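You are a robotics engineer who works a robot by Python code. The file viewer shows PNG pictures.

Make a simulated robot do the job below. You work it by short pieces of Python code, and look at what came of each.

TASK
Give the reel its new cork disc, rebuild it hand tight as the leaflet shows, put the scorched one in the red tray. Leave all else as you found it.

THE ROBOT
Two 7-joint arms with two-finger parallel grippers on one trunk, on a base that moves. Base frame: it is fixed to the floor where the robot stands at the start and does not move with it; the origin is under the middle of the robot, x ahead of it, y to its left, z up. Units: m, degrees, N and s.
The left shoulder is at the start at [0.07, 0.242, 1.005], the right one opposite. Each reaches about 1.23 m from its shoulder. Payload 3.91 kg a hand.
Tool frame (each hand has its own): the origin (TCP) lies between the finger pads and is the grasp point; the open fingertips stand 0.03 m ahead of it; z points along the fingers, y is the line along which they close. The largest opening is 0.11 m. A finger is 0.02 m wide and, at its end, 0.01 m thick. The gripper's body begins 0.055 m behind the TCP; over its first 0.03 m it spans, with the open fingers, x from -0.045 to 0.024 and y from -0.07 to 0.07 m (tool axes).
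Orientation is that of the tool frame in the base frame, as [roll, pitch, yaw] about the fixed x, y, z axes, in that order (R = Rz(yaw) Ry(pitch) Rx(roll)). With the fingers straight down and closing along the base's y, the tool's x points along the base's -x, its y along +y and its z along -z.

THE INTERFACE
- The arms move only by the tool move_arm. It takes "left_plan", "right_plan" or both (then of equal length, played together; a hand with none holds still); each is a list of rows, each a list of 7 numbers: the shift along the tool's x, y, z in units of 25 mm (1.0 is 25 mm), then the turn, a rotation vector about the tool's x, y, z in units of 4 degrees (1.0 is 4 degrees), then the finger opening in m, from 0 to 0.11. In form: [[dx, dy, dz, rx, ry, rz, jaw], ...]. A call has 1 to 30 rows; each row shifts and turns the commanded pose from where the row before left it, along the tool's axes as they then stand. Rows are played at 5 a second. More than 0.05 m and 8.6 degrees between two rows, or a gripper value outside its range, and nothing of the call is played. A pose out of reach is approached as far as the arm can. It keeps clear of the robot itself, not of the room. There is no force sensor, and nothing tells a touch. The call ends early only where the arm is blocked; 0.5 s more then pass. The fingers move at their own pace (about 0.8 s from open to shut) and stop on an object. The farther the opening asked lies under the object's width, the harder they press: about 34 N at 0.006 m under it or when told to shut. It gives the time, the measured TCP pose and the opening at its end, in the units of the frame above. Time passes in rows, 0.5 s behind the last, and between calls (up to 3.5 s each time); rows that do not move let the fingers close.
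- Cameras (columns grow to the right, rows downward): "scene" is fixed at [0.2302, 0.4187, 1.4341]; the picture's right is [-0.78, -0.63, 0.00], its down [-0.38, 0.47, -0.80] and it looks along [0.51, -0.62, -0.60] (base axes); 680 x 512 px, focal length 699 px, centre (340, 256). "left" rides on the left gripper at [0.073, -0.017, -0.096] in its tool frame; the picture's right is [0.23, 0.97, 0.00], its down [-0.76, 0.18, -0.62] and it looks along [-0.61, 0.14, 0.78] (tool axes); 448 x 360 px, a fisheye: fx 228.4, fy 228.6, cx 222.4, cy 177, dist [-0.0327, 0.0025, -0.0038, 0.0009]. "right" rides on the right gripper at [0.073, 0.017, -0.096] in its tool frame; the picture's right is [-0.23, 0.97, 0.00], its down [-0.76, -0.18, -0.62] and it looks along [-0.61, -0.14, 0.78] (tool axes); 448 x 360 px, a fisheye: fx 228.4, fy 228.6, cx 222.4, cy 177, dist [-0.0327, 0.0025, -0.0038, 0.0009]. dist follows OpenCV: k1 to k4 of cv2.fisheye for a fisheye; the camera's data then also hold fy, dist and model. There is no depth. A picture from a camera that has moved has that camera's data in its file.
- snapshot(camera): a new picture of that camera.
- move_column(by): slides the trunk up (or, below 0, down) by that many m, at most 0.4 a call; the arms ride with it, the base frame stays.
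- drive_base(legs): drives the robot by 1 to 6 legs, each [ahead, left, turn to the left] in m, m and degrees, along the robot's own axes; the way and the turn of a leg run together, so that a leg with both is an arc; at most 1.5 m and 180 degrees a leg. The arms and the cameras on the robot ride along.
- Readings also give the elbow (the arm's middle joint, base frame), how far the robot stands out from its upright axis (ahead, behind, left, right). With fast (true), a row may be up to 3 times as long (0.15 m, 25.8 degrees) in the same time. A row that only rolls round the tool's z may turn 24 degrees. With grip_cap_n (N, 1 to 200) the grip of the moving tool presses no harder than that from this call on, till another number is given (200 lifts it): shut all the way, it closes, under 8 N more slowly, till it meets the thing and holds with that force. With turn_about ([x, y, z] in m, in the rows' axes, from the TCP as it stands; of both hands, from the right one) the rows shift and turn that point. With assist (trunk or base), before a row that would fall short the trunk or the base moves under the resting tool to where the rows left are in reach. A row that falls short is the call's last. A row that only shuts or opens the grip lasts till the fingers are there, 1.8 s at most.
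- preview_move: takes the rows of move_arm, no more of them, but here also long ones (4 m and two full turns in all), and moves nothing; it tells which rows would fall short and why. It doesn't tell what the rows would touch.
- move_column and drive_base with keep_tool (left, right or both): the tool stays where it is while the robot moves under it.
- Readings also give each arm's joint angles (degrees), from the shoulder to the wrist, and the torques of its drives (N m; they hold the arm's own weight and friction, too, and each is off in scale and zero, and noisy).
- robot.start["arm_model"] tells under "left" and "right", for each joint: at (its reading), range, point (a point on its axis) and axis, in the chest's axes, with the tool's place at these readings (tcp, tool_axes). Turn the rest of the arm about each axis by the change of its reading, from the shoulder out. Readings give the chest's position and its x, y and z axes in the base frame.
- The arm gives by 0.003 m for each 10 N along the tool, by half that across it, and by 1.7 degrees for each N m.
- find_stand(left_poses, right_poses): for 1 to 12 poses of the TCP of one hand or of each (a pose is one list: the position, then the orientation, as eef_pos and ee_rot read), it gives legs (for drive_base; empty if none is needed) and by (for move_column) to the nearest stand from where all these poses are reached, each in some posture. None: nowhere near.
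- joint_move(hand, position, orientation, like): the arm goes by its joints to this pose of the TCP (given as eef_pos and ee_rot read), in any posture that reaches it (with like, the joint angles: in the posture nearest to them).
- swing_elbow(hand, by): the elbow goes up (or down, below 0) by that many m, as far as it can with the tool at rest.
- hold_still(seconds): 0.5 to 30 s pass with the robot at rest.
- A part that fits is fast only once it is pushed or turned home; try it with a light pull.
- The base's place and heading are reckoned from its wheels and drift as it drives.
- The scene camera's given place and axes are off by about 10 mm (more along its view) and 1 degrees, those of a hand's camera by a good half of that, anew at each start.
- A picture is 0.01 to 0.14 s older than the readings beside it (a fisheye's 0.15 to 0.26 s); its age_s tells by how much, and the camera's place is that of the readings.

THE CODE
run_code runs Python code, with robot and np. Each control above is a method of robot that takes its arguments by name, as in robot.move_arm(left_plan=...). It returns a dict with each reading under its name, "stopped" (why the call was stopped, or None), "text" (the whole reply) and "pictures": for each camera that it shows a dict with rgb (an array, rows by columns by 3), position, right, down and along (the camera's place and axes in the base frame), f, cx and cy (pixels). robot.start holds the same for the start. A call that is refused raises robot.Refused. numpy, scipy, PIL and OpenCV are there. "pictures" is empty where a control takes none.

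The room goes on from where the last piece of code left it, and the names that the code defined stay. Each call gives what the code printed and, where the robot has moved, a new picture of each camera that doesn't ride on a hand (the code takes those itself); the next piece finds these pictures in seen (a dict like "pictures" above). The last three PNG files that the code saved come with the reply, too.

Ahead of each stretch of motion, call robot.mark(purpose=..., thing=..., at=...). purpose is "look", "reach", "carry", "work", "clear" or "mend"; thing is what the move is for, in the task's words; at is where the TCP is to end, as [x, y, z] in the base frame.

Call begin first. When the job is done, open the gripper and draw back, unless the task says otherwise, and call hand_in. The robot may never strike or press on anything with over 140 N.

Request:
begin()

```text
The code runs in /workdir/runs/start0.
t: 0.0
left_eef_pos: [0.741, 0.063, 1.0324]
left_ee_rot: [179.9, -0.1, -180.0]
left_grip_width: 0.11
left_joint angles: [91.3, 30.7, -67.1, 100.8, -84.5, 112.7, -108.7]
left_joint torques: [48.7, -2.17, 18.94, 0.71, 0.52, -0.04, -0.13]
left_elbow: [0.5515, 0.4899, 1.0306]
right_eef_pos: [0.4647, -0.4424, 0.998]
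right_ee_rot: [-180.0, -0.2, -180.0]
right_grip_width: 0.11
right_joint angles: [13.4, 117.0, -1.0, 134.5, 118.0, -80.9, 38.9]
right_joint torques: [14.22, 41.16, 9.92, -3.8, -0.04, -0.24, -0.1]
right_elbow: [0.0492, -0.7242, 1.2526]
trunk travel left (down, up): [-0.45, 0.49]
robot x, y, heading: [0.0018, -0.0005, -0.3]
stands out: [0.8, 0.27, 0.578, 0.828]
chest position: [0.007, -0.0036, 1.0037]
chest axes: [[1.0, 0.0, -0.0074], [0.0, 1.0, 0.0024], [0.0074, -0.0024, 1.0]]
at 0 s; pictures: scene
```

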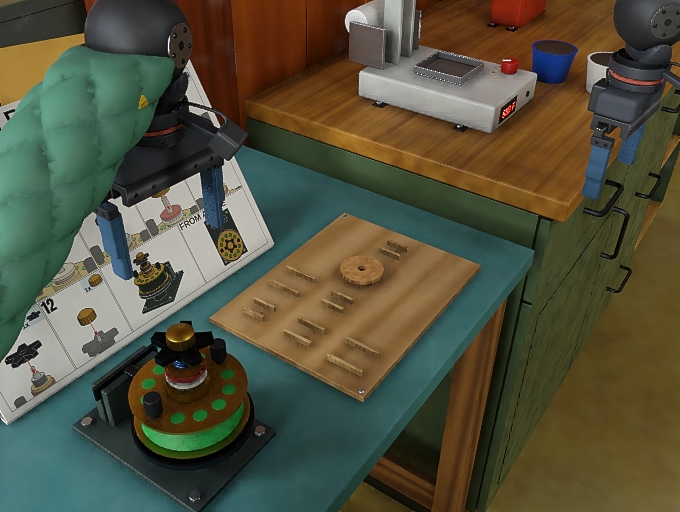

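```python
from PIL import Image
import cv2, os
print(robot.start.keys())
def save(p,name,scale=2):
    im=Image.fromarray(p['rgb'])
    im=im.resize((im.width*scale,im.height*scale),Image.LANCZOS); im.save(name)
S=robot.snapshot(camera='scene'); 
print(S.keys()); print(S['text'])
L=robot.snapshot(camera='left'); R=robot.snapshot(camera='right')
for k,v in L['pictures']['left'].items():
    if k!='rgb': print(k,v)
save(S['pictures']['scene'],'s0.png');save(L['pictures']['left'],'l0.png',3);save(R['pictures']['right'],'r0.png',3)
print(robot.start['arm_model'])
print(os.getcwd())
```

```text
dict_keys(['stopped', 'text', 't', 'left_eef_pos', 'left_ee_rot', 'left_grip_width', 'left_joint angles', 'left_joint torques', 'left_elbow', 'right_eef_pos', 'right_ee_rot', 'right_grip_width', 'right_joint angles', 'right_joint torques', 'right_elbow', 'trunk travel left (down, up)', 'robot x, y, heading', 'stands out', 'chest position', 'chest axes', 'pictures', 'arm_model'])
dict_keys(['stopped', 'text', 'taken', 'pictures'])
taken
position [0.6682 0.0468 1.1278]
right [-0.225   0.9743  0.0013]
down [0.7623 0.1751 0.623 ]
along [ 0.6069  0.1411 -0.7821]
f 228.4
cx 222.4
cy 177.0
fy 228.6
dist [-0.0327  0.0025 -0.0038  0.0009]
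model fisheye
age_s 0.165
{'left': {'at': [91.31, 30.7, -67.07, 100.76, -84.5, 112.74, -108.67], 'range': [[-66.0, 170.0], [-23.0, 147.0], [-147.0, 147.0], [2.0, 144.0], [-164.0, 164.0], [-115.0, 115.0], [-172.0, 172.0]], 'point': [[0.0626, 0.1583, 0.0008], [0.0626, 0.2449, 0.0006], [0.202, 0.3278, 0.0046], [0.5444, 0.4918, 0.029], [0.6252, 0.3655, 0.0956], [0.7236, 0.0694, 0.2293], [0.7243, 0.0692, 0.1743]], 'axis': [[0.0, -1.0, 0.0024], [-0.0302, 0.0024, 0.9995], [-0.8594, -0.5107, -0.0247], [0.2266, -0.3372, -0.9137], [-0.2898, 0.8723, -0.3938], [0.9473, 0.3201, 0.012], [-0.0138, 0.0036, 0.9999]], 'slides': [False, False, False, False, False, False, False], 'tcp': [0.7262, 0.0687, 0.0393], 'tool_axes': [[-0.9999, 0.0, -0.0138], [0.0, 1.0, -0.0036], [0.0138, -0.0036, -0.9999]]}, 'right': {'at': [13.44, 117.01, -0.97, 134.5, 117.95, -80.89, 38.85], 'range': [[-66.0, 170.0], [-23.0, 147.0], [-147.0, 147.0], [2.0, 144.0], [-164.0, 164.0], [-115.0, 115.0], [-172.0, 172.0]], 'point': [[0.0626, -0.1534, 0.0016], [0.0626, -0.2401, 0.0018], [0.0449, -0.3844, 0.0737], [0.0399, -0.7215, 0.2498], [0.1856, -0.6465, 0.2433], [0.4474, -0.4365, 0.1924], [0.4481, -0.4367, 0.1374]], 'axis': [[0.0, -1.0, 0.0024], [-0.9709, -0.0006, -0.2396], [-0.1088, -0.8898, 0.4431], [-0.1969, 0.4562, 0.8678], [0.7713, 0.6185, -0.1502], [0.6269, -0.779, 0.0116], [0.0137, -0.0038, -0.9999]], 'slides': [False, False, False, False, False, False, False], 'tcp': [0.45, -0.4373, 0.0024], 'tool_axes': [[-0.9999, 0.0003, -0.0137], [0.0004, 1.0, -0.0038], [0.0137, -0.0038, -0.9999]]}}
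/workdir/runs/start0
at 0 s; pictures: s0.png, l0.png, r0.png
```

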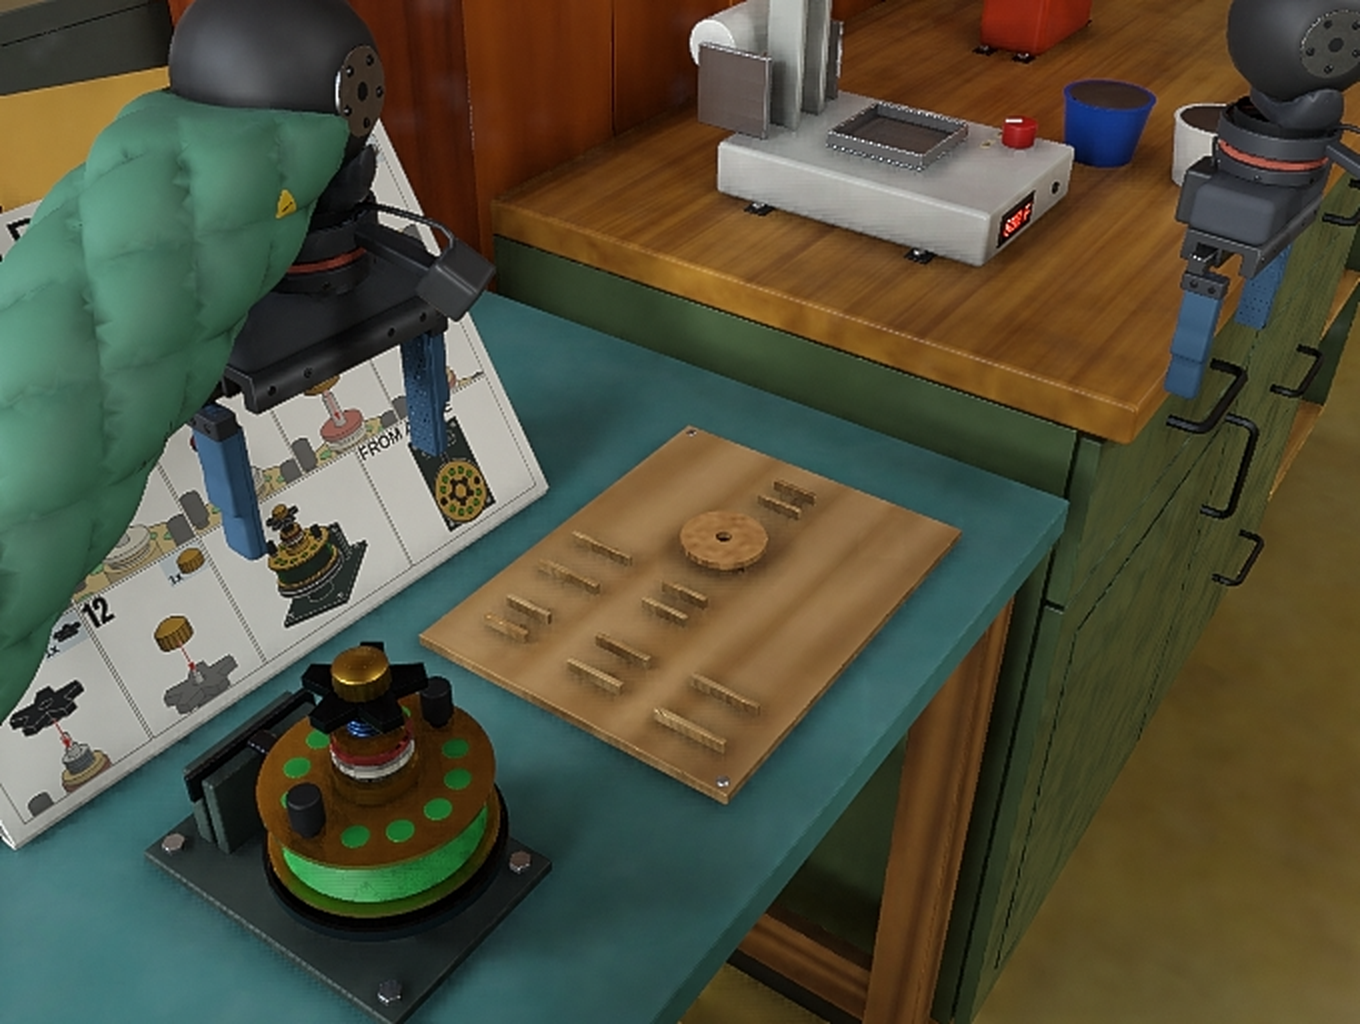

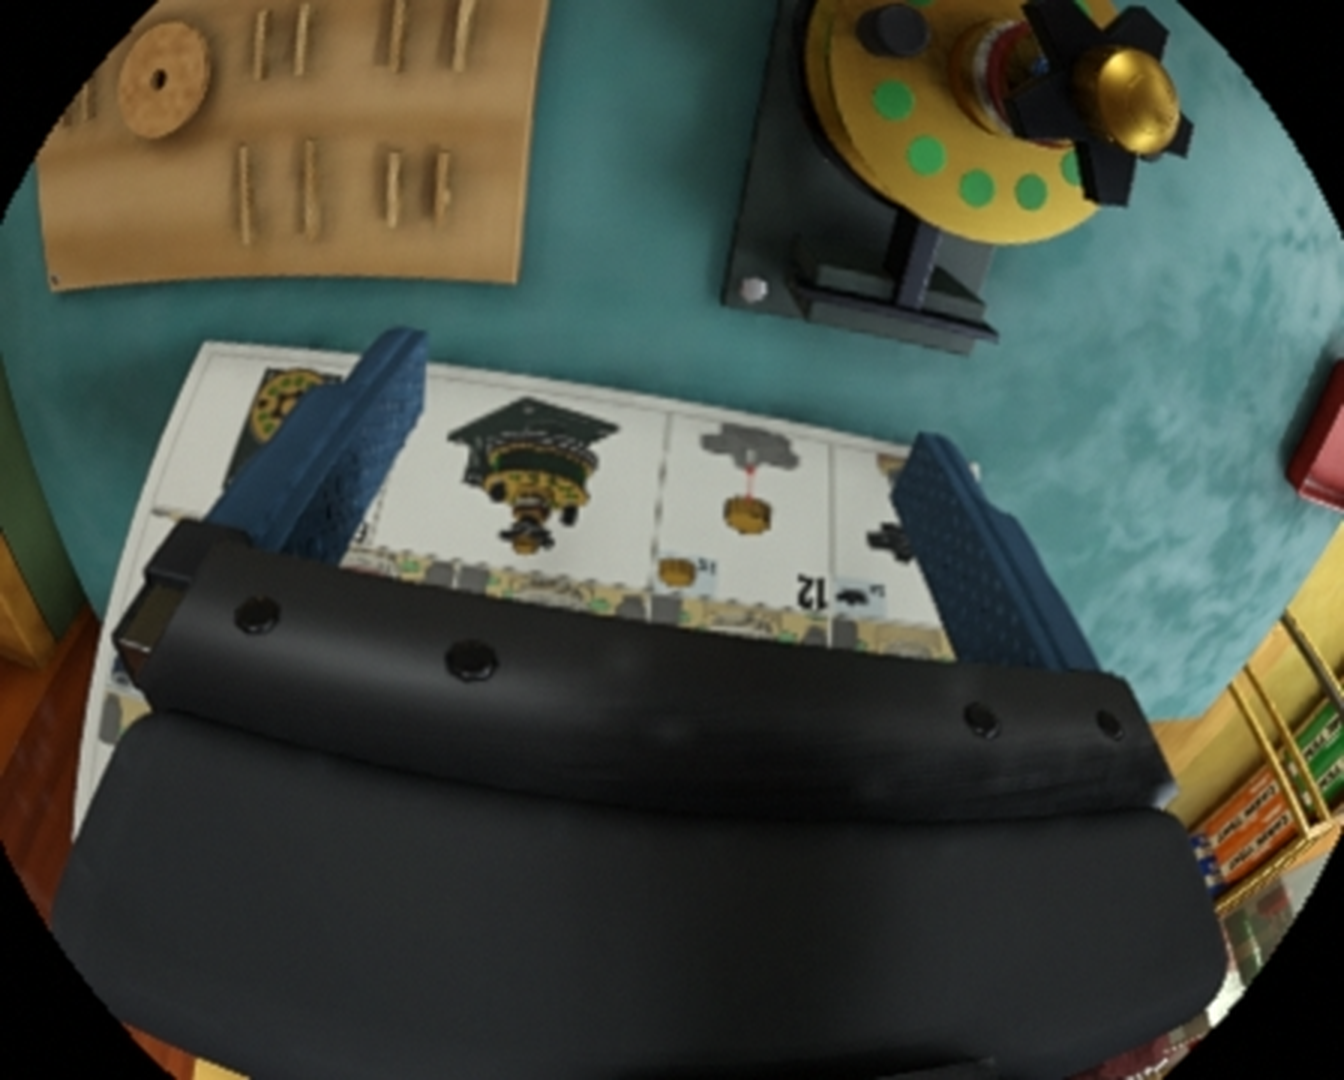

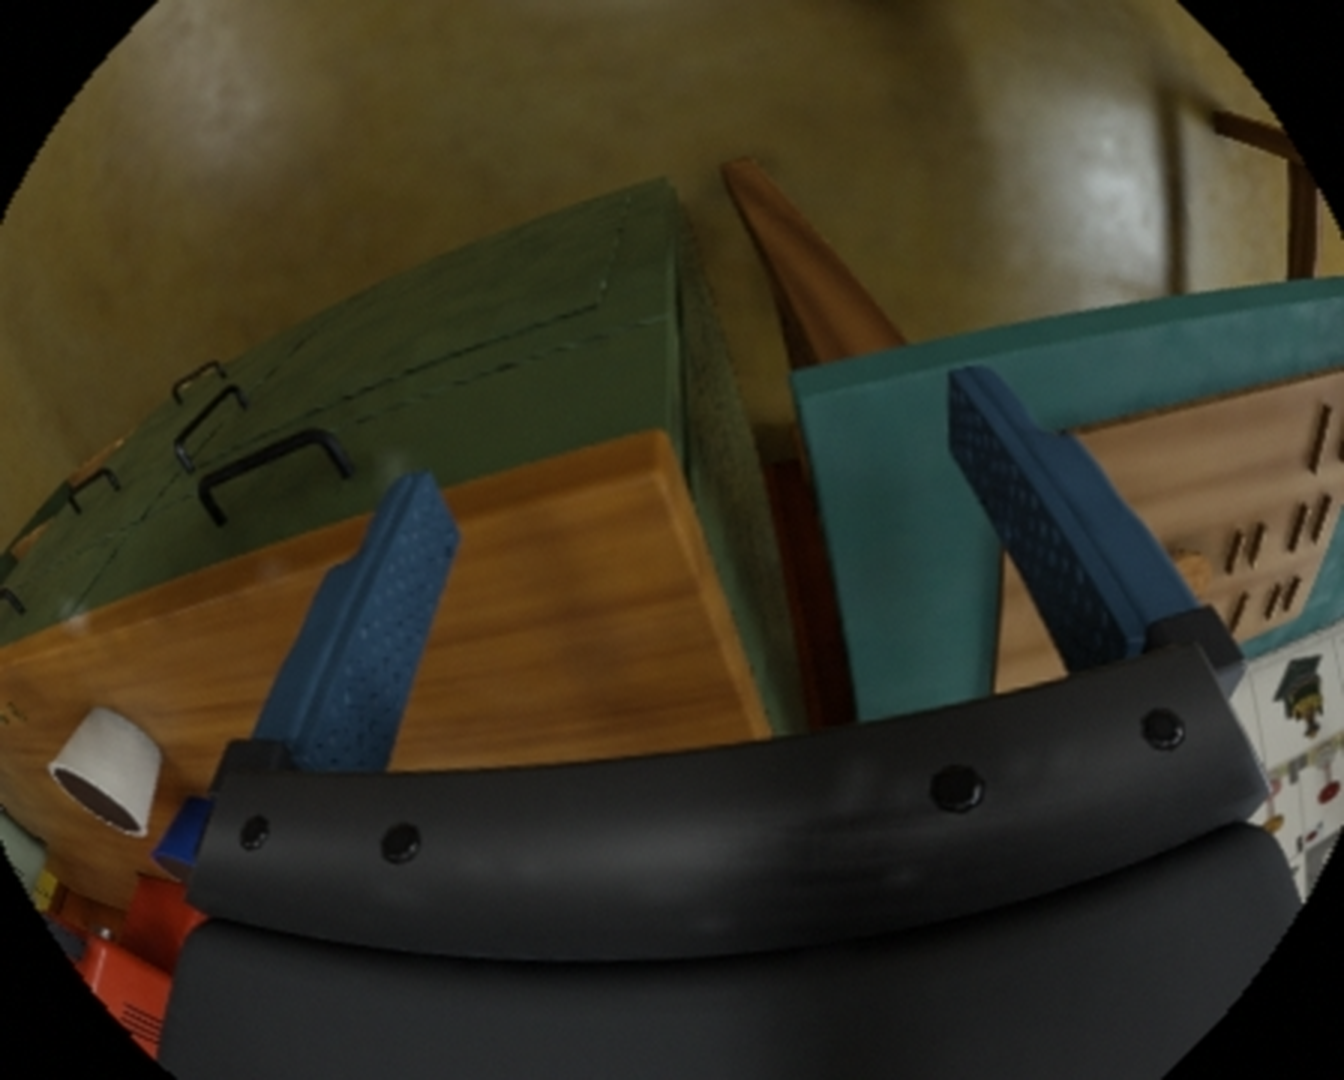

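```python
from scipy.spatial.transform import Rotation as Rot
from scipy.optimize import least_squares
def ray(p,u,v):
    if p.get('model')=='fisheye':
        K=np.array([[p['f'],0,p['cx']],[0,p['fy'],p['cy']],[0,0,1.]])
        xd=(u-p['cx'])/p['f']; yd=(v-p['cy'])/p['fy']; td=np.hypot(xd,yd); k=np.array(p['dist'])
        th=td
        for _ in range(20):
            f=th*(1+k[0]*th**2+k[1]*th**4+k[2]*th**6+k[3]*th**8)-td
            th-=f/(1+3*k[0]*th**2+5*k[1]*th**4+7*k[2]*th**6+9*k[3]*th**8)
        s=np.sin(th)/max(td,1e-9); c=np.array([xd*s,yd*s,np.cos(th)])
    else:
        c=np.array([(u-p['cx'])/p['f'],(v-p['cy'])/p['f'],1.])
    d=c[0]*np.array(p['right'])+c[1]*np.array(p['down'])+c[2]*np.array(p['along'])
    return np.array(p['position'],float), d/np.linalg.norm(d)
def proj(p,X):
    X=np.asarray(X,float); D=X-np.array(p['position'])
    x=D@np.array(p['right']); y=D@np.array(p['down']); z=D@np.array(p['along'])
    if p.get('model')=='fisheye':
        r=np.hypot(x,y); th=np.arctan2(r,z); k=p['dist']
        td=th*(1+k[0]*th**2+k[1]*th**4+k[2]*th**6+k[3]*th**8); s=td/np.maximum(r,1e-9)
        return np.stack([p['cx']+p['f']*x*s,p['cy']+p['fy']*y*s],-1)
    return np.stack([p['cx']+p['f']*x/z,p['cy']+p['f']*y/z],-1)
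def tri(obs):
    A=np.zeros((3,3));b=np.zeros(3);rs=[]
    for p,u,v in obs:
        o,d=ray(p,u,v); M=np.eye(3)-np.outer(d,d); A+=M;b+=M@o; rs.append((o,M))
    X=np.linalg.solve(A,b)
    return X.round(4),[round(float(np.linalg.norm(M@(X-o))),4) for o,M in rs]
def onz(p,u,v,z):
    o,d=ray(p,u,v); return (o+d*(z-o[2])/d[2]).round(4)
s0=S['pictures']['scene']; l0=L['pictures']['left']; r0=R['pictures']['right']
print({k:v for k,v in s0.items() if k!='rgb'})
print('cork',tri([(s0,724/2,537/2),(l0,160/3,78/3)]))
print('board corner',tri([(s0,420/2,636/2),(l0,517/3,283/3)]))
print('board screw',tri([(s0,691/2,432/2),(l0,55/3,281/3)]))
print('bolt',tri([(s0,173/2,843/2)]+[(l0,753/3,288/3)]))
print('cap',tri([(s0,360/2,665/2),(l0,1130/3,98/3)]))
print('leaflet corner',tri([(s0,548/2,490/2),(l0,205/3,343/3)]))
print('table corner',tri([(s0,1066/2,503/2),(r0,803/3,395/3)]))
def crop(p,box,name,scale=6):
    im=Image.fromarray(p['rgb']).crop(box); im=im.resize((im.width*scale,im.height*scale),Image.BICUBIC); im.save(name)
crop(s0,(60,300,290,512),'c1.png',5)
crop(s0,(0,150,290,430),'c2.png',4)
crop(s0,(200,200,490,410),'c3.png',4)
```

```text
{'position': array([0.2302, 0.4187, 1.4341]), 'right': array([-0.7754, -0.6315,  0.    ]), 'down': array([-0.3788,  0.4651, -0.8001]), 'along': array([ 0.5053, -0.6204, -0.5999]), 'f': 699.2, 'cx': 340.0, 'cy': 256.0, 'age_s': 0.094}
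cork (array([ 0.6768, -0.18  ,  0.8571]), [0.0036, 0.0036])
board corner (array([0.7745, 0.0056, 0.8376]), [0.0041, 0.0041])
board screw (array([ 0.7847, -0.2781,  0.8476]), [0.0044, 0.0044])
bolt (array([0.8057, 0.1517, 0.7436]), [0.0364, 0.0364])
cap (array([0.6364, 0.1447, 0.9942]), [0.0043, 0.0043])
leaflet corner (array([ 0.8256, -0.1659,  0.8358]), [0.0048, 0.0048])
table corner (array([ 0.534 , -0.3984,  0.8266]), [0.0034, 0.0034])
at 0 s; pictures: c1.png, c2.png, c3.png
```

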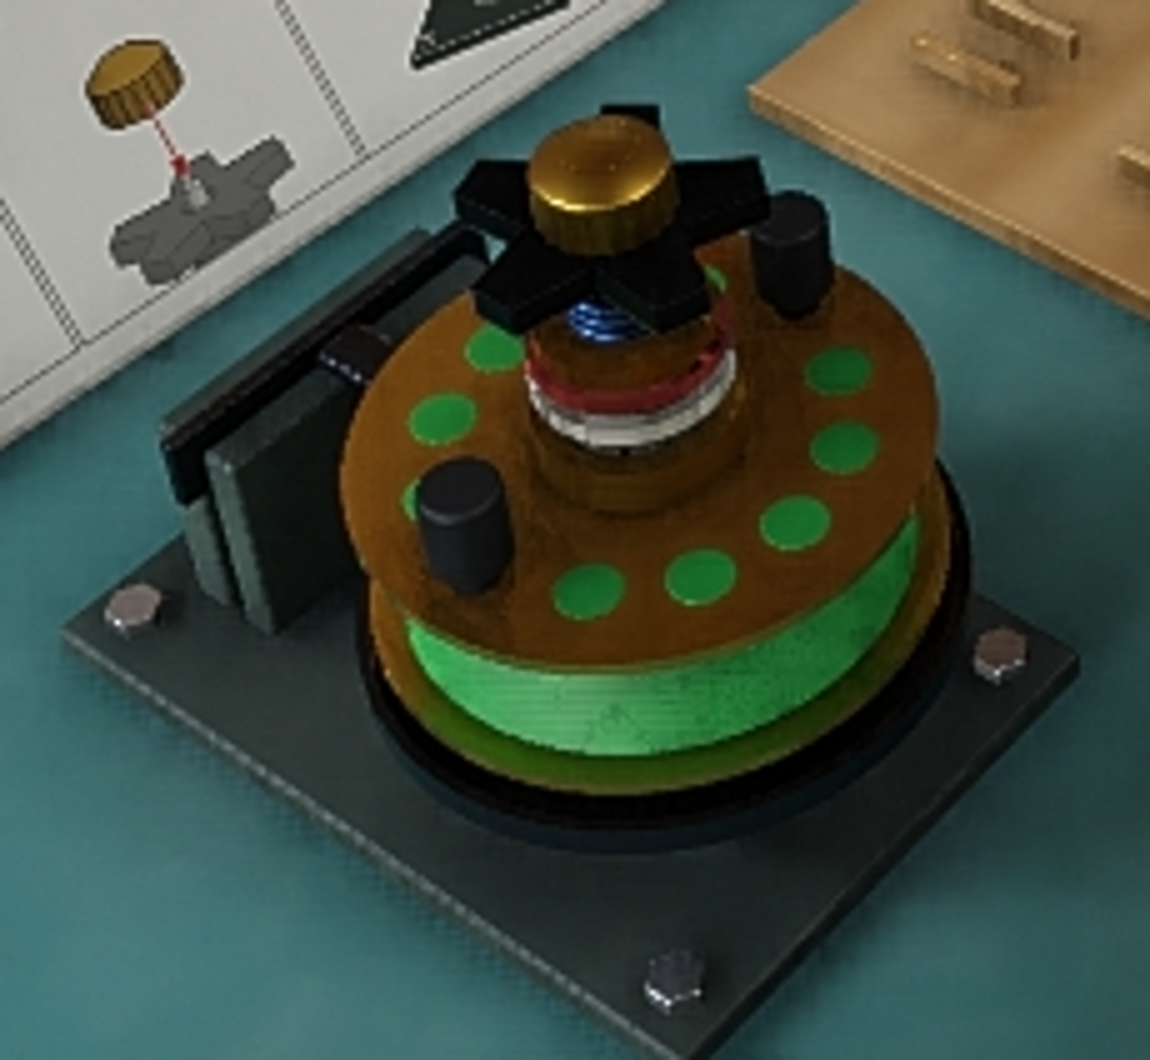

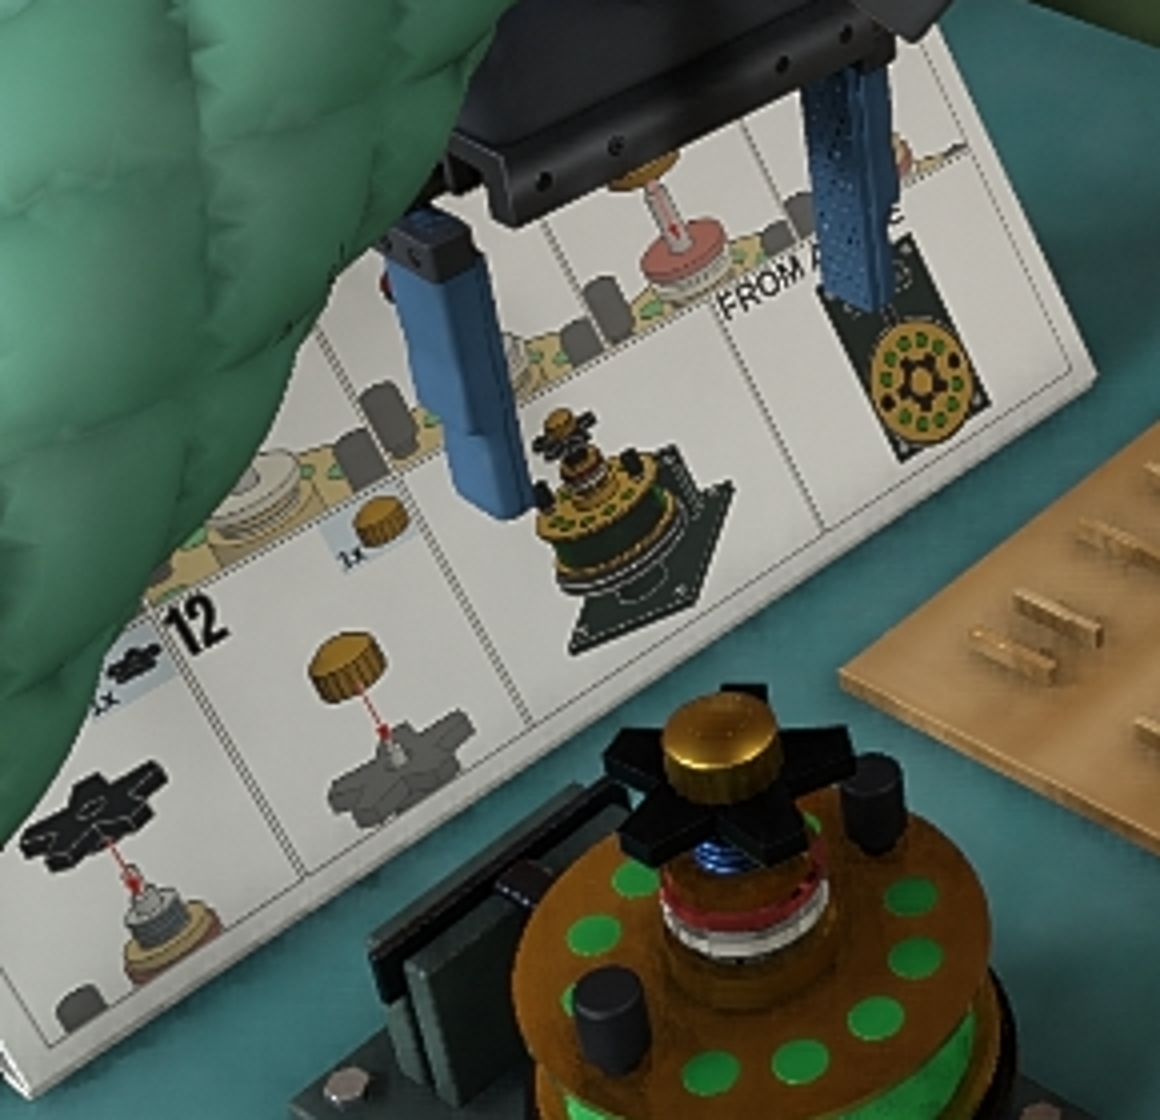

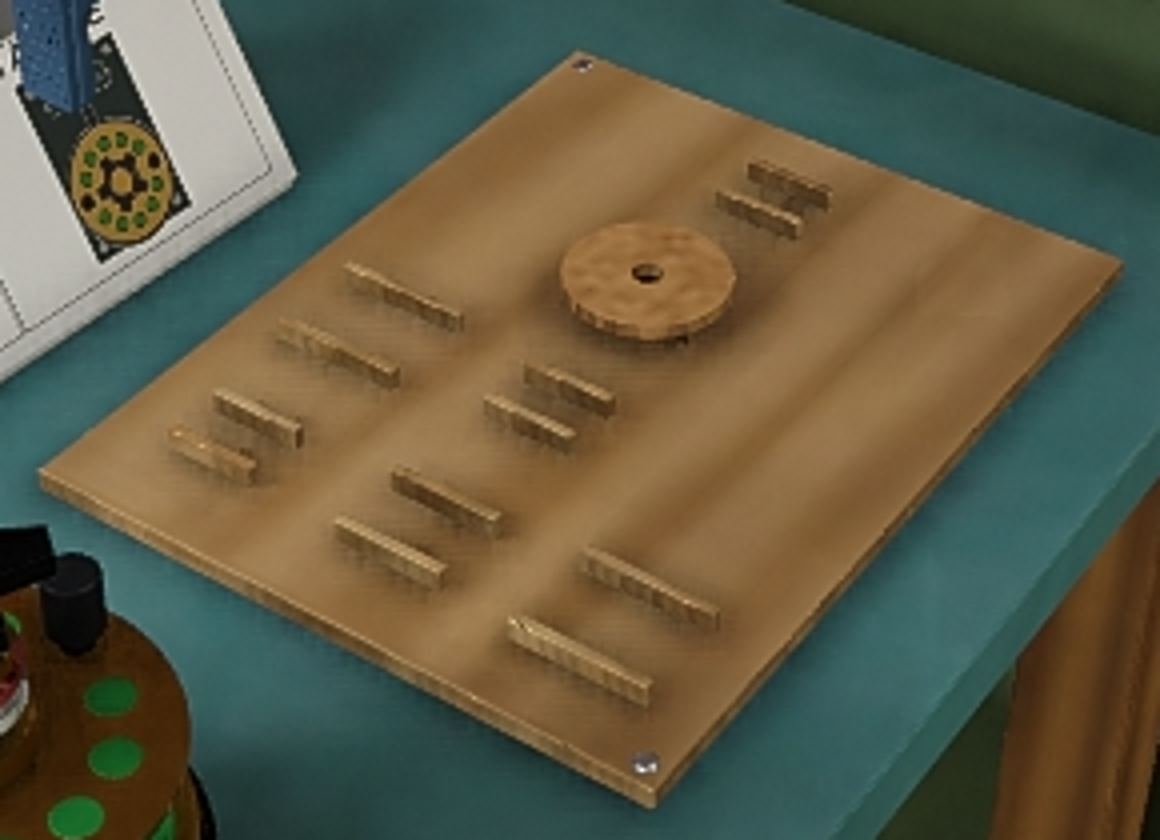

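```python
zt=0.833
for n,(u,v) in dict(lbl=(8,425),lbr=(274,247),base_fl=(72,428),base_nr=(276,432),b_nl=(364,401),b_nr=(481,266),b_fr=(345,212),b_fl=(209,319)).items():
    print(n,onz(s0,u,v,zt))
print('tray',onz(l0,1290/3,470/3,zt),onz(l0,1340/3,362/3,zt+0.02),onz(l0,1340/3,510/3,zt))
print('leaflet',onz(l0,205/3,343/3,zt),onz(l0,975/3,465/3,zt))
# right edge of the leaflet: planes from both cameras
def plane(p,a,b):
    o,d1=ray(p,*a);_,d2=ray(p,*b);n=np.cross(d1,d2);return o,n/np.linalg.norm(n)
o1,n1=plane(s0,(274,245),(190,62)); o2,n2=plane(l0,(205/3,343/3),(75/3,820/3))
d=np.cross(n1,n2);d/=np.linalg.norm(d);print('up dir',d)
def RT(rpy): return Rot.from_euler('xyz',rpy,degrees=True)
print(robot.find_stand(right_poses=[[0.636,0.145,1.0,180,0,180],[0.68,-0.18,0.88,180,0,180],[0.65,0.42,0.9,180,0,180]]))
```

```text
lbl [0.8227 0.261  0.833 ]
lbr [ 0.8249 -0.1591  0.833 ]
base_fl [0.7654 0.2196 0.833 ]
base_nr [0.591  0.0845 0.833 ]
b_nl [ 0.5443 -0.0096  0.833 ]
b_nr [ 0.568 -0.31   0.833]
b_fr [ 0.8029 -0.2968  0.833 ]
b_fl [0.7816 0.0071 0.833 ]
tray [0.7358 0.5408 0.833 ] [0.6422 0.4987 0.853 ] [0.7425 0.6674 0.833 ]
leaflet [ 0.8262 -0.1734  0.833 ] [0.8136 0.255  0.833 ]
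up dir [-0.72252042  0.21813623 -0.65603417]
{'stopped': None, 'text': 'legs: [[0.0, 0.0, 15.0]]\nby: 0.1', 'legs': [[0.0, 0.0, 15.0]], 'by': 0.1, 'pictures': {}}
at 0 s; pictures: scene
```

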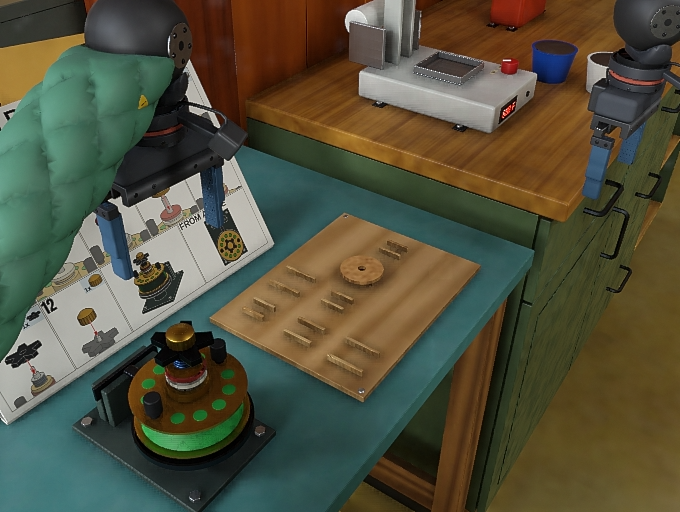

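```python
from scipy.spatial.transform import Slerp
state={k:v for k,v in robot.start.items() if k not in('pictures','arm_model')}
def meas(h,st=None):
    st=st or state
    return np.array(st[h+'_eef_pos'],float),RT(st[h+'_ee_rot'])
def down(yaw=0,pitch=0,roll=0):
    # yaw 0: camera on the robot's side; pitch>0: fingers lean forward (away from the camera)
    return Rot.from_euler('z',yaw,degrees=True)*Rot.from_euler('y',-pitch,degrees=True)*Rot.from_euler('x',roll,degrees=True)*RT([180,0,180])
def rows_from(p0,R0,poses):
    rows=[];p,Rr=np.array(p0,float),R0
    for q,Q,j in poses:
        d=Rr.inv().apply(np.array(q)-p)/0.025
        r=(Rr.inv()*Q).as_rotvec(degrees=True)/4
        rows.append([*map(float,d),*map(float,r),float(j)]);p,Rr=np.array(q,float),Q
    return rows
def pv(h,poses):
    p,Rr=meas(h)
    r=robot.preview_move(**{h+'_plan':rows_from(p,Rr,poses)})
    return r['text']
for h in('left','right'):
    print(h,'reel',pv(h,[([0.636,0.145,1.08],down(0),.05),([0.636,0.145,0.96],down(0),.05)]))
    print(h,'board',pv(h,[([0.68,-0.1,1.08],down(0),.05),([0.68,-0.25,0.88],down(0),.05),([0.75,-0.03,0.88],down(0),.05),([0.58,-0.03,0.88],down(0),.05)]))
    print(h,'tray',pv(h,[([0.636,0.145,1.08],down(0),.05),([0.68,0.55,0.95],down(0),.05),([0.68,0.55,0.88],down(0),.05)]))
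    for sg in(1,-1):
        print(h,'spin',sg,pv(h,[([0.636,0.145,1.02],down(0),.05)]+[([0.636,0.145,1.02],down(sg*a),.05) for a in range(20,361,20)]))
```

```text
left reel every row is in reach
left board every row is in reach
left tray every row is in reach
left spin 1 left hand would fall short: row 17, 18, 19 (row 17: joint 3, 7 at its end (1 is at the shoulder); short by 0.002 m and 15.0 degrees; another posture of the arm reaches the last pose; with assist the robot looks for a place from which the rows are in reach)
left spin -1 left hand would fall short: row 5, 6, 7, 8, 9, 10, 11, 12, 13, 14 (row 5: joint 6, 7 at its end (1 is at the shoulder); short by 0.001 m and 11.0 degrees; another posture of the arm reaches the last pose; with assist the robot looks for a place from which the rows are in reach)
right reel right hand would fall short: row 1, 2 (row 1: joint 1, 2 at its end (1 is at the shoulder); short by 0.172 m and 0.0 degrees; the last pose is in reach with the trunk moved by 0.05 m; with assist the robot looks for a place from which the rows are in reach)
right board right hand would fall short: row 3, 4 (row 3: joint 1, 2 at its end (1 is at the shoulder); short by 0.05 m and 0.0 degrees; another posture of the arm reaches the last pose; with assist the robot looks for a place from which the rows are in reach)
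right tray right hand would fall short: row 1, 2, 3 (row 1: joint 1, 2 at its end (1 is at the shoulder); short by 0.172 m and 0.0 degrees; no clear posture reaches the last pose from here; it does with the base 0.071 m ahead and 0.071 to the left and the trunk moved by 0.15; with assist the robot looks for a place from which the rows are in reach)
right spin 1 right hand would fall short: row 1, 2, 3, 4, 5, 6, 7, 8, 9, 10, 11, 12, 13, 14, 15, 16, 17, 18, 19 (row 1: joint 1, 2 at its end (1 is at the shoulder); short by 0.168 m and 0.0 degrees; the last pose is in reach with the trunk moved by 0.1 m; with assist the robot looks for a place from which the rows are in reach)
right spin -1 right hand would fall short: row 1, 2, 3, 4, 5, 6, 7, 8, 9, 10, 11, 12, 13, 14, 15, 16, 17, 18, 19 (row 1: joint 1, 2 at its end (1 is at the shoulder); short by 0.168 m and 0.0 degrees; the last pose is in reach with the trunk moved by 0.1 m; with assist the robot looks for a place from which the rows are in reach)
at 0 s; pictures: scene
```

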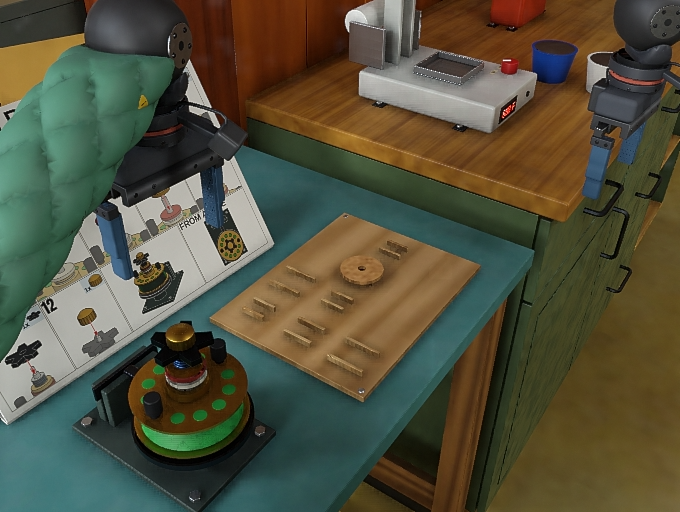

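```python
def ony(p,u,v,y):
    o,d=ray(p,u,v); return (o+d*(y-o[1])/d[1]).round(4)
A=ony(s0,274,245,-0.16);B=ony(s0,190,62,-0.16);print(A,B,(B-A)/np.linalg.norm(B-A))
up=(B-A)/np.linalg.norm(B-A); nrm=np.cross(up,[0,1,0])
def onplane(p,u,v,P,n):
    o,d=ray(p,u,v); return (o+d*((P-o)@n)/(d@n)).round(4)
print(onplane(s0,0,105,A,nrm),onplane(s0,0,250,A,nrm),onplane(s0,8,425,A,nrm))
# hand camera in the tool frame
def camtool(p,h,st):
    t,Rr=meas(h,st); Ri=Rr.inv()
    return dict(pos=Ri.apply(np.array(p['position'])-t),M=Ri.apply(np.array([p['right'],p['down'],p['along']])))
CT={'left':camtool(l0,'left',state),'right':camtool(r0,'right',state)}
print(CT)
def vcam(h,t,Rr):
    c=CT[h];M=Rr.apply(c['M'])
    return dict(position=np.array(t)+Rr.apply(c['pos']),right=M[0],down=M[1],along=M[2],f=228.4,fy=228.6,cx=222.4,cy=177.,dist=l0['dist'],model='fisheye')
corn=[A,A+[0,.42,0],A+[0,.42,0]+up*.297,A+up*.297,A+[0,.25,0]+up*.297,A+[0,.25,0]+up*.1]
for t,Q in [([0.72,0.36,1.10],down(-40,55)),([0.74,0.33,1.08],down(-30,55)),([0.76,0.34,1.08],down(-40,55)),([0.74,0.36,1.1],down(-45,60))]:
    c=vcam('left',t,Q);print(c['position'].round(3),proj(c,corn).round().tolist(),proj(s0,t).round(),proj(s0,c['position']).round(),pv('left',[(t,Q,.11)]))
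```

```text
[ 0.8255 -0.16    0.8358] [ 0.9623 -0.16    1.0779] [0.49195061 0.         0.87062311]
[0.9767 0.0983 1.1034] [0.9074 0.1761 0.9807] [0.8235 0.2608 0.8322]
{'left': {'pos': array([ 0.07296639, -0.01603369, -0.09530092]), 'M': array([[ 2.25001926e-01,  9.74300100e-01,  7.93175671e-04],
       [-7.61211499e-01,  1.76189393e-01, -6.24022957e-01],
       [-6.08264097e-01,  1.39736615e-01,  7.81284645e-01]])}, 'right': {'pos': array([ 0.07313256,  0.0161    , -0.0951453 ]), 'M': array([[-0.22639373,  0.9741    , -0.00219027],
       [-0.75992208, -0.178     , -0.62525643],
       [-0.60932809, -0.1399    ,  0.7804778 ]])}}
[0.618 0.425 1.095] [[101.0, 47.0], [237.0, -8.0], [252.0, 171.0], [120.0, 147.0], [180.0, 157.0], [165.0, 64.0]] [-155.  335.] [-198.  481.] every row is in reach
[0.628 0.376 1.075] [[69.0, 39.0], [232.0, -16.0], [235.0, 180.0], [86.0, 149.0], [153.0, 163.0], [140.0, 60.0]] [-112.  321.] [-105.  440.] every row is in reach
[0.658 0.405 1.075] [[90.0, 47.0], [232.0, -20.0], [250.0, 184.0], [110.0, 153.0], [171.0, 166.0], [154.0, 64.0]] [-137.  317.] [-173.  445.] left hand would fall short: row 1 (row 1: joint 7 at its end (1 is at the shoulder); short by 0.006 m and 2.0 degrees; another posture of the arm reaches the last pose; with assist the robot looks for a place from which the rows are in reach)
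[0.645 0.433 1.084] [[112.0, 35.0], [242.0, -28.0], [263.0, 160.0], [133.0, 133.0], [191.0, 144.0], [173.0, 49.0]] [-167.  322.] [-223.  476.] left hand would fall short: row 1 (row 1: joint 7 at its end (1 is at the shoulder); short by 0.03 m and 8.0 degrees; another posture of the arm reaches the last pose; with assist the robot looks for a place from which the rows are in reach)
at 0 s; pictures: scene
```

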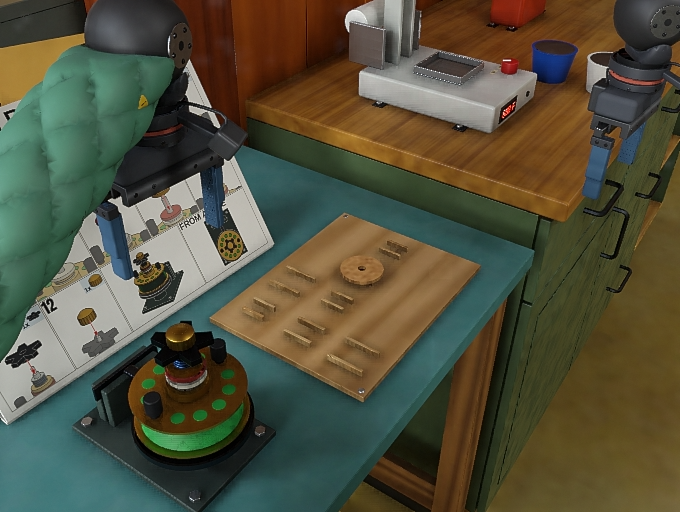

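```python
cmd={h:[*meas(h),0.11] for h in('left','right')}
log=[]
def path(h,wps,v=0.035,w=7.5,ease=True,start=None):
    """wps: list of (pos,Rot,jaw). returns per-row absolute poses, eased at both ends"""
    p0,R0,j0=start or cmd[h]
    P=[np.array(p0,float)]+[np.array(a[0],float) for a in wps];Q=[R0]+[a[1] for a in wps];J=[j0]+[a[2] for a in wps]
    vs=v if np.ndim(v) else [v]*len(wps)
    T=[0]
    for i in range(len(wps)):
        T.append(T[-1]+max(np.linalg.norm(P[i+1]-P[i])/vs[i],np.degrees((Q[i].inv()*Q[i+1]).magnitude())/w,1e-3))
    T=np.array(T)
    n=int(np.ceil(T[-1]+(1 if ease and T[-1]>1.5 else 0)-1e-6)); n=max(n,1)
    wt=np.ones(n)
    if ease and n>2: wt[0]=wt[-1]=0.5
    s=np.cumsum(wt)/wt.sum()*T[-1]; s[-1]=T[-1]
    sl=Slerp(T,Rot.concatenate(Q));P=np.array(P)
    return [(np.array([np.interp(t,T,P[:,k]) for k in range(3)]),sl(t),float(np.clip(np.interp(t,T,J),0,0.11))) for t in s]
def yawof(Rr):
    x=-Rr.apply([1,0,0]);return np.degrees(np.arctan2(x[1],x[0]))
def play(h,poses,quiet=False,**kw):
    global state
    for i in range(0,len(poses),30):
        ch=poses[i:i+30]
        r=robot.move_arm(**{h+'_plan':rows_from(cmd[h][0],cmd[h][1],ch)},**kw)
        state={k:v for k,v in r.items() if k!='pictures'}
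        cmd[h]=[np.array(ch[-1][0],float),ch[-1][1],ch[-1][2]]
        log.append((h,list(cmd[h]),state))
        if r['stopped']:
            print('STOPPED',r['stopped'],r['text']);break
    if not quiet: rep(h)
    return r
def rep(h):
    p,Rr=meas(h)
    print(h,'t',state['t'],'pos',p,'err mm',((p-cmd[h][0])*1000).round(1),'rot err',(Rr*cmd[h][1].inv()).as_rotvec(degrees=True).round(2),'yaw',round(yawof(Rr),1),'grip',state[h+'_grip_width'],'\n   q',state[h+'_joint angles'],'tau',state[h+'_joint torques'])
def go(h,wps,v=0.035,w=7.5,**kw): return play(h,path(h,wps,v,w),**kw)
pics={}
def snap(cam,name):
    p=robot.snapshot(camera=cam)['pictures'][cam]; p=dict(p); p['st']=state; pics[name]=p; return p
t=[0.79,0.28,1.075];Q=down(-15,42)
c=vcam('left',t,Q);print(c['position'].round(3),proj(c,corn).round().tolist(),proj(s0,t).round())
ps=path('left',[([0.75,0.16,1.075],down(-7,18),.11),(t,Q,.11)])
print(len(ps),pv('left',ps))
robot.mark(purpose='look',thing='leaflet',at=t)
r=play('left',ps)
print(r['text'],r['pictures'].keys())
l1=snap('left','l1');s1=snap('scene','s1')
im=Image.fromarray(l1['rgb']).rotate(180);im.resize((1344,1080),Image.LANCZOS).save('l1.png')
crop(s1,(0,30,290,430),'c2.png',3)
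```

```text
[0.672 0.295 1.097] [[27.0, 36.0], [238.0, -14.0], [217.0, 215.0], [26.0, 174.0], [109.0, 195.0], [108.0, 62.0]] [-75. 269.]
8 every row is in reach
left t 2.8 pos [0.7896 0.282  1.0749] err mm [-0.4  2.  -0.1] rot err [0.01 0.31 0.03] yaw -14.9 grip 0.11 
   q [94.9, 59.1, -71.3, 113.7, -105.3, 77.4, -139.7] tau [37.09, -4.66, 19.26, -0.88, 0.09, -0.51, -0.02]
t: 2.8
left_eef_pos: [0.7896, 0.282, 1.0749]
left_ee_rot: [-179.9, 41.7, 165.1]
left_grip_width: 0.11
left_joint angles: [94.9, 59.1, -71.3, 113.7, -105.3, 77.4, -139.7]
left_joint torques: [37.09, -4.66, 19.26, -0.88, 0.09, -0.51, -0.02]
left_elbow: [0.3772, 0.6876, 1.0463]
right_eef_pos: [0.4648, -0.442, 0.998]
right_ee_rot: [-180.0, -0.2, -180.0]
right_grip_width: 0.11
right_joint angles: [13.3, 116.8, -1.3, 134.4, 117.7, -80.8, 38.7]
right_joint torques: [13.92, 43.05, 11.71, -3.9, -0.04, -0.17, -0.05]
right_elbow: [0.0494, -0.7269, 1.2525]
left joints allow a turn about the tool's z of: [30.0, -330.0]
trunk travel left (down, up): [-0.45, 0.49]
robot x, y, heading: [0.0018, -0.0005, -0.3]
stands out: [0.832, 0.27, 0.779, 0.826]
chest position: [0.0058, 0.0001, 1.0054]
chest axes: [[1.0, 0.0001, -0.0062], [-0.0001, 1.0, 0.0006], [0.0062, -0.0006, 1.0]] dict_keys([])
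at 3 s; pictures: scene, l1.png, c2.png
```

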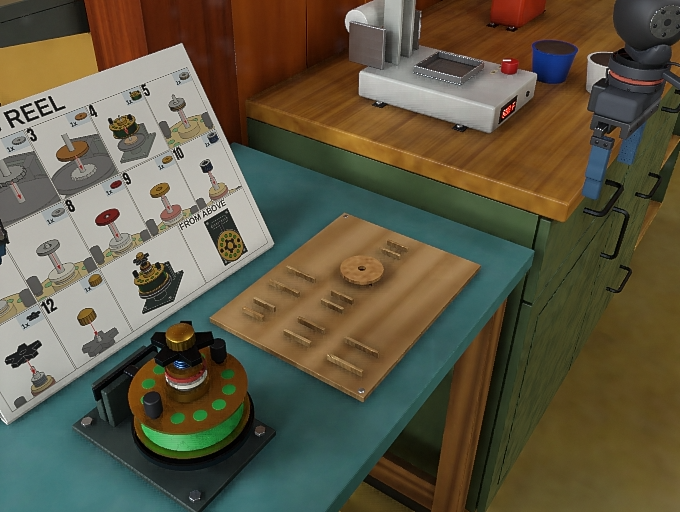

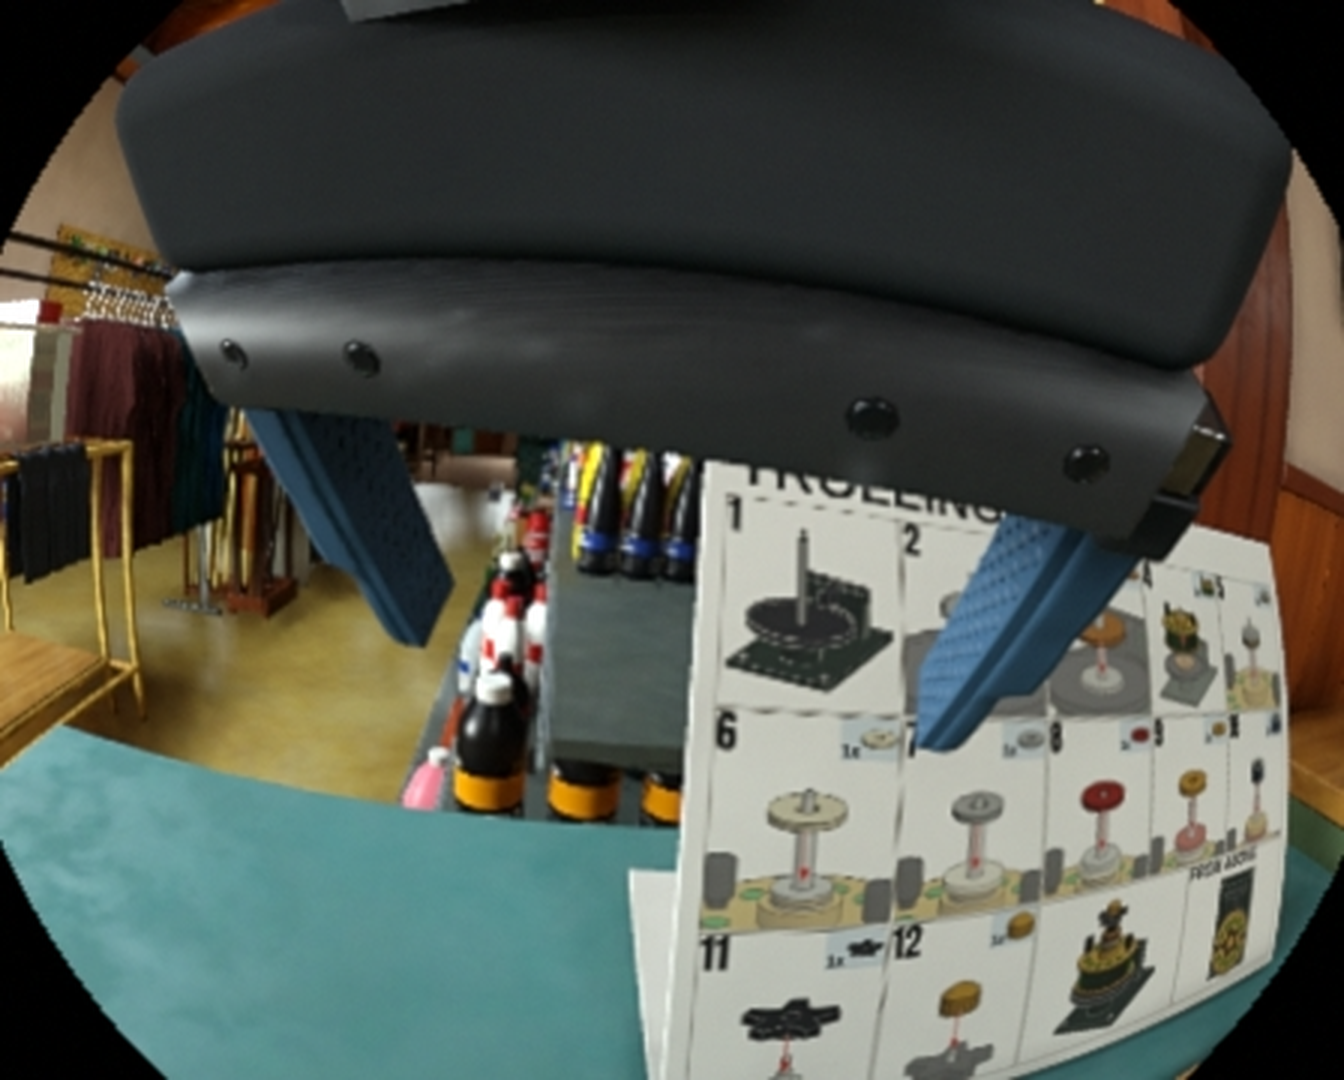

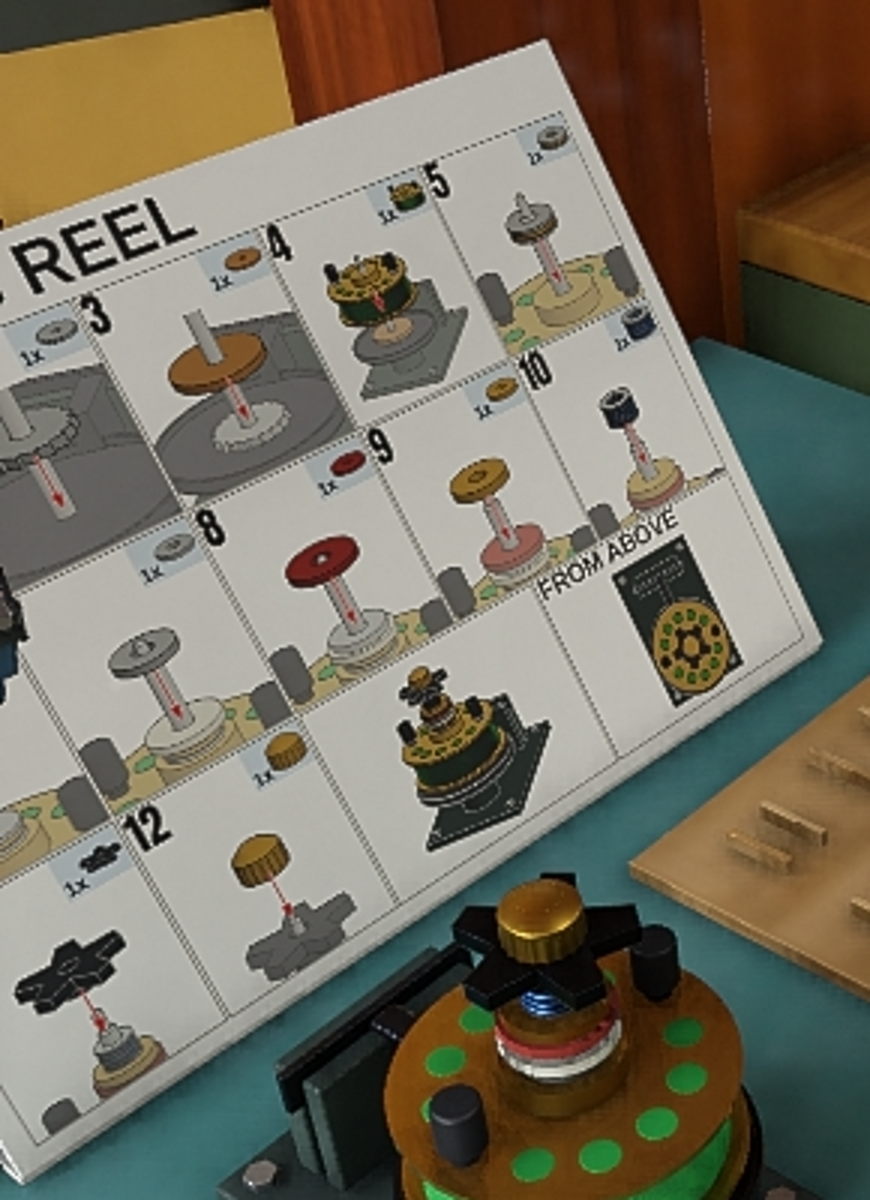

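```python
def snapn(cam,name,n=4):
    ps=[robot.snapshot(camera=cam)['pictures'][cam] for _ in range(n)]
    p=dict(ps[-1]); p['f32']=np.mean([q['rgb'].astype(np.float32) for q in ps],0); p['rgb']=p['f32'].round().astype(np.uint8); p['st']=state; pics[name]=p
    return p
s1=snapn('scene','s1',6); l1=snapn('left','l1',6)
def rect(p,O,ex,ey,w,h,res,gamma=1.0):
    xs=np.arange(0,w,res);ys=np.arange(0,h,res)
    X=np.array(O)+xs[None,:,None]*np.array(ex)+ys[:,None,None]*np.array(ey)
    uv=proj(p,X).astype(np.float32)
    im=cv2.remap(p['rgb'],uv[...,0],uv[...,1],cv2.INTER_CUBIC)
    return (255*(im/255.)**gamma).astype(np.uint8)
O=A+[0,.43,0]+up*.29
Image.fromarray(rect(s1,O+[0,-0.08,0],[0,-1,0],-up,.36,.30,.00025)).save('a.png')
Image.fromarray(rect(l1,O,[0,-1,0],-up,.36,.30,.0003)).save('b.png')
def cropg(p,box,name,scale=6,gamma=0.7,rot=0):
    a=(255*(p['rgb']/255.)**gamma).astype(np.uint8)
    im=Image.fromarray(a).crop(box); im=im.resize((im.width*scale,im.height*scale),Image.BICUBIC).rotate(rot,expand=True); im.save(name)
cropg(s1,(140,312,235,412),'c.png',11,0.6)
```

```text
at 3 s; pictures: a.png, b.png, c.png
```

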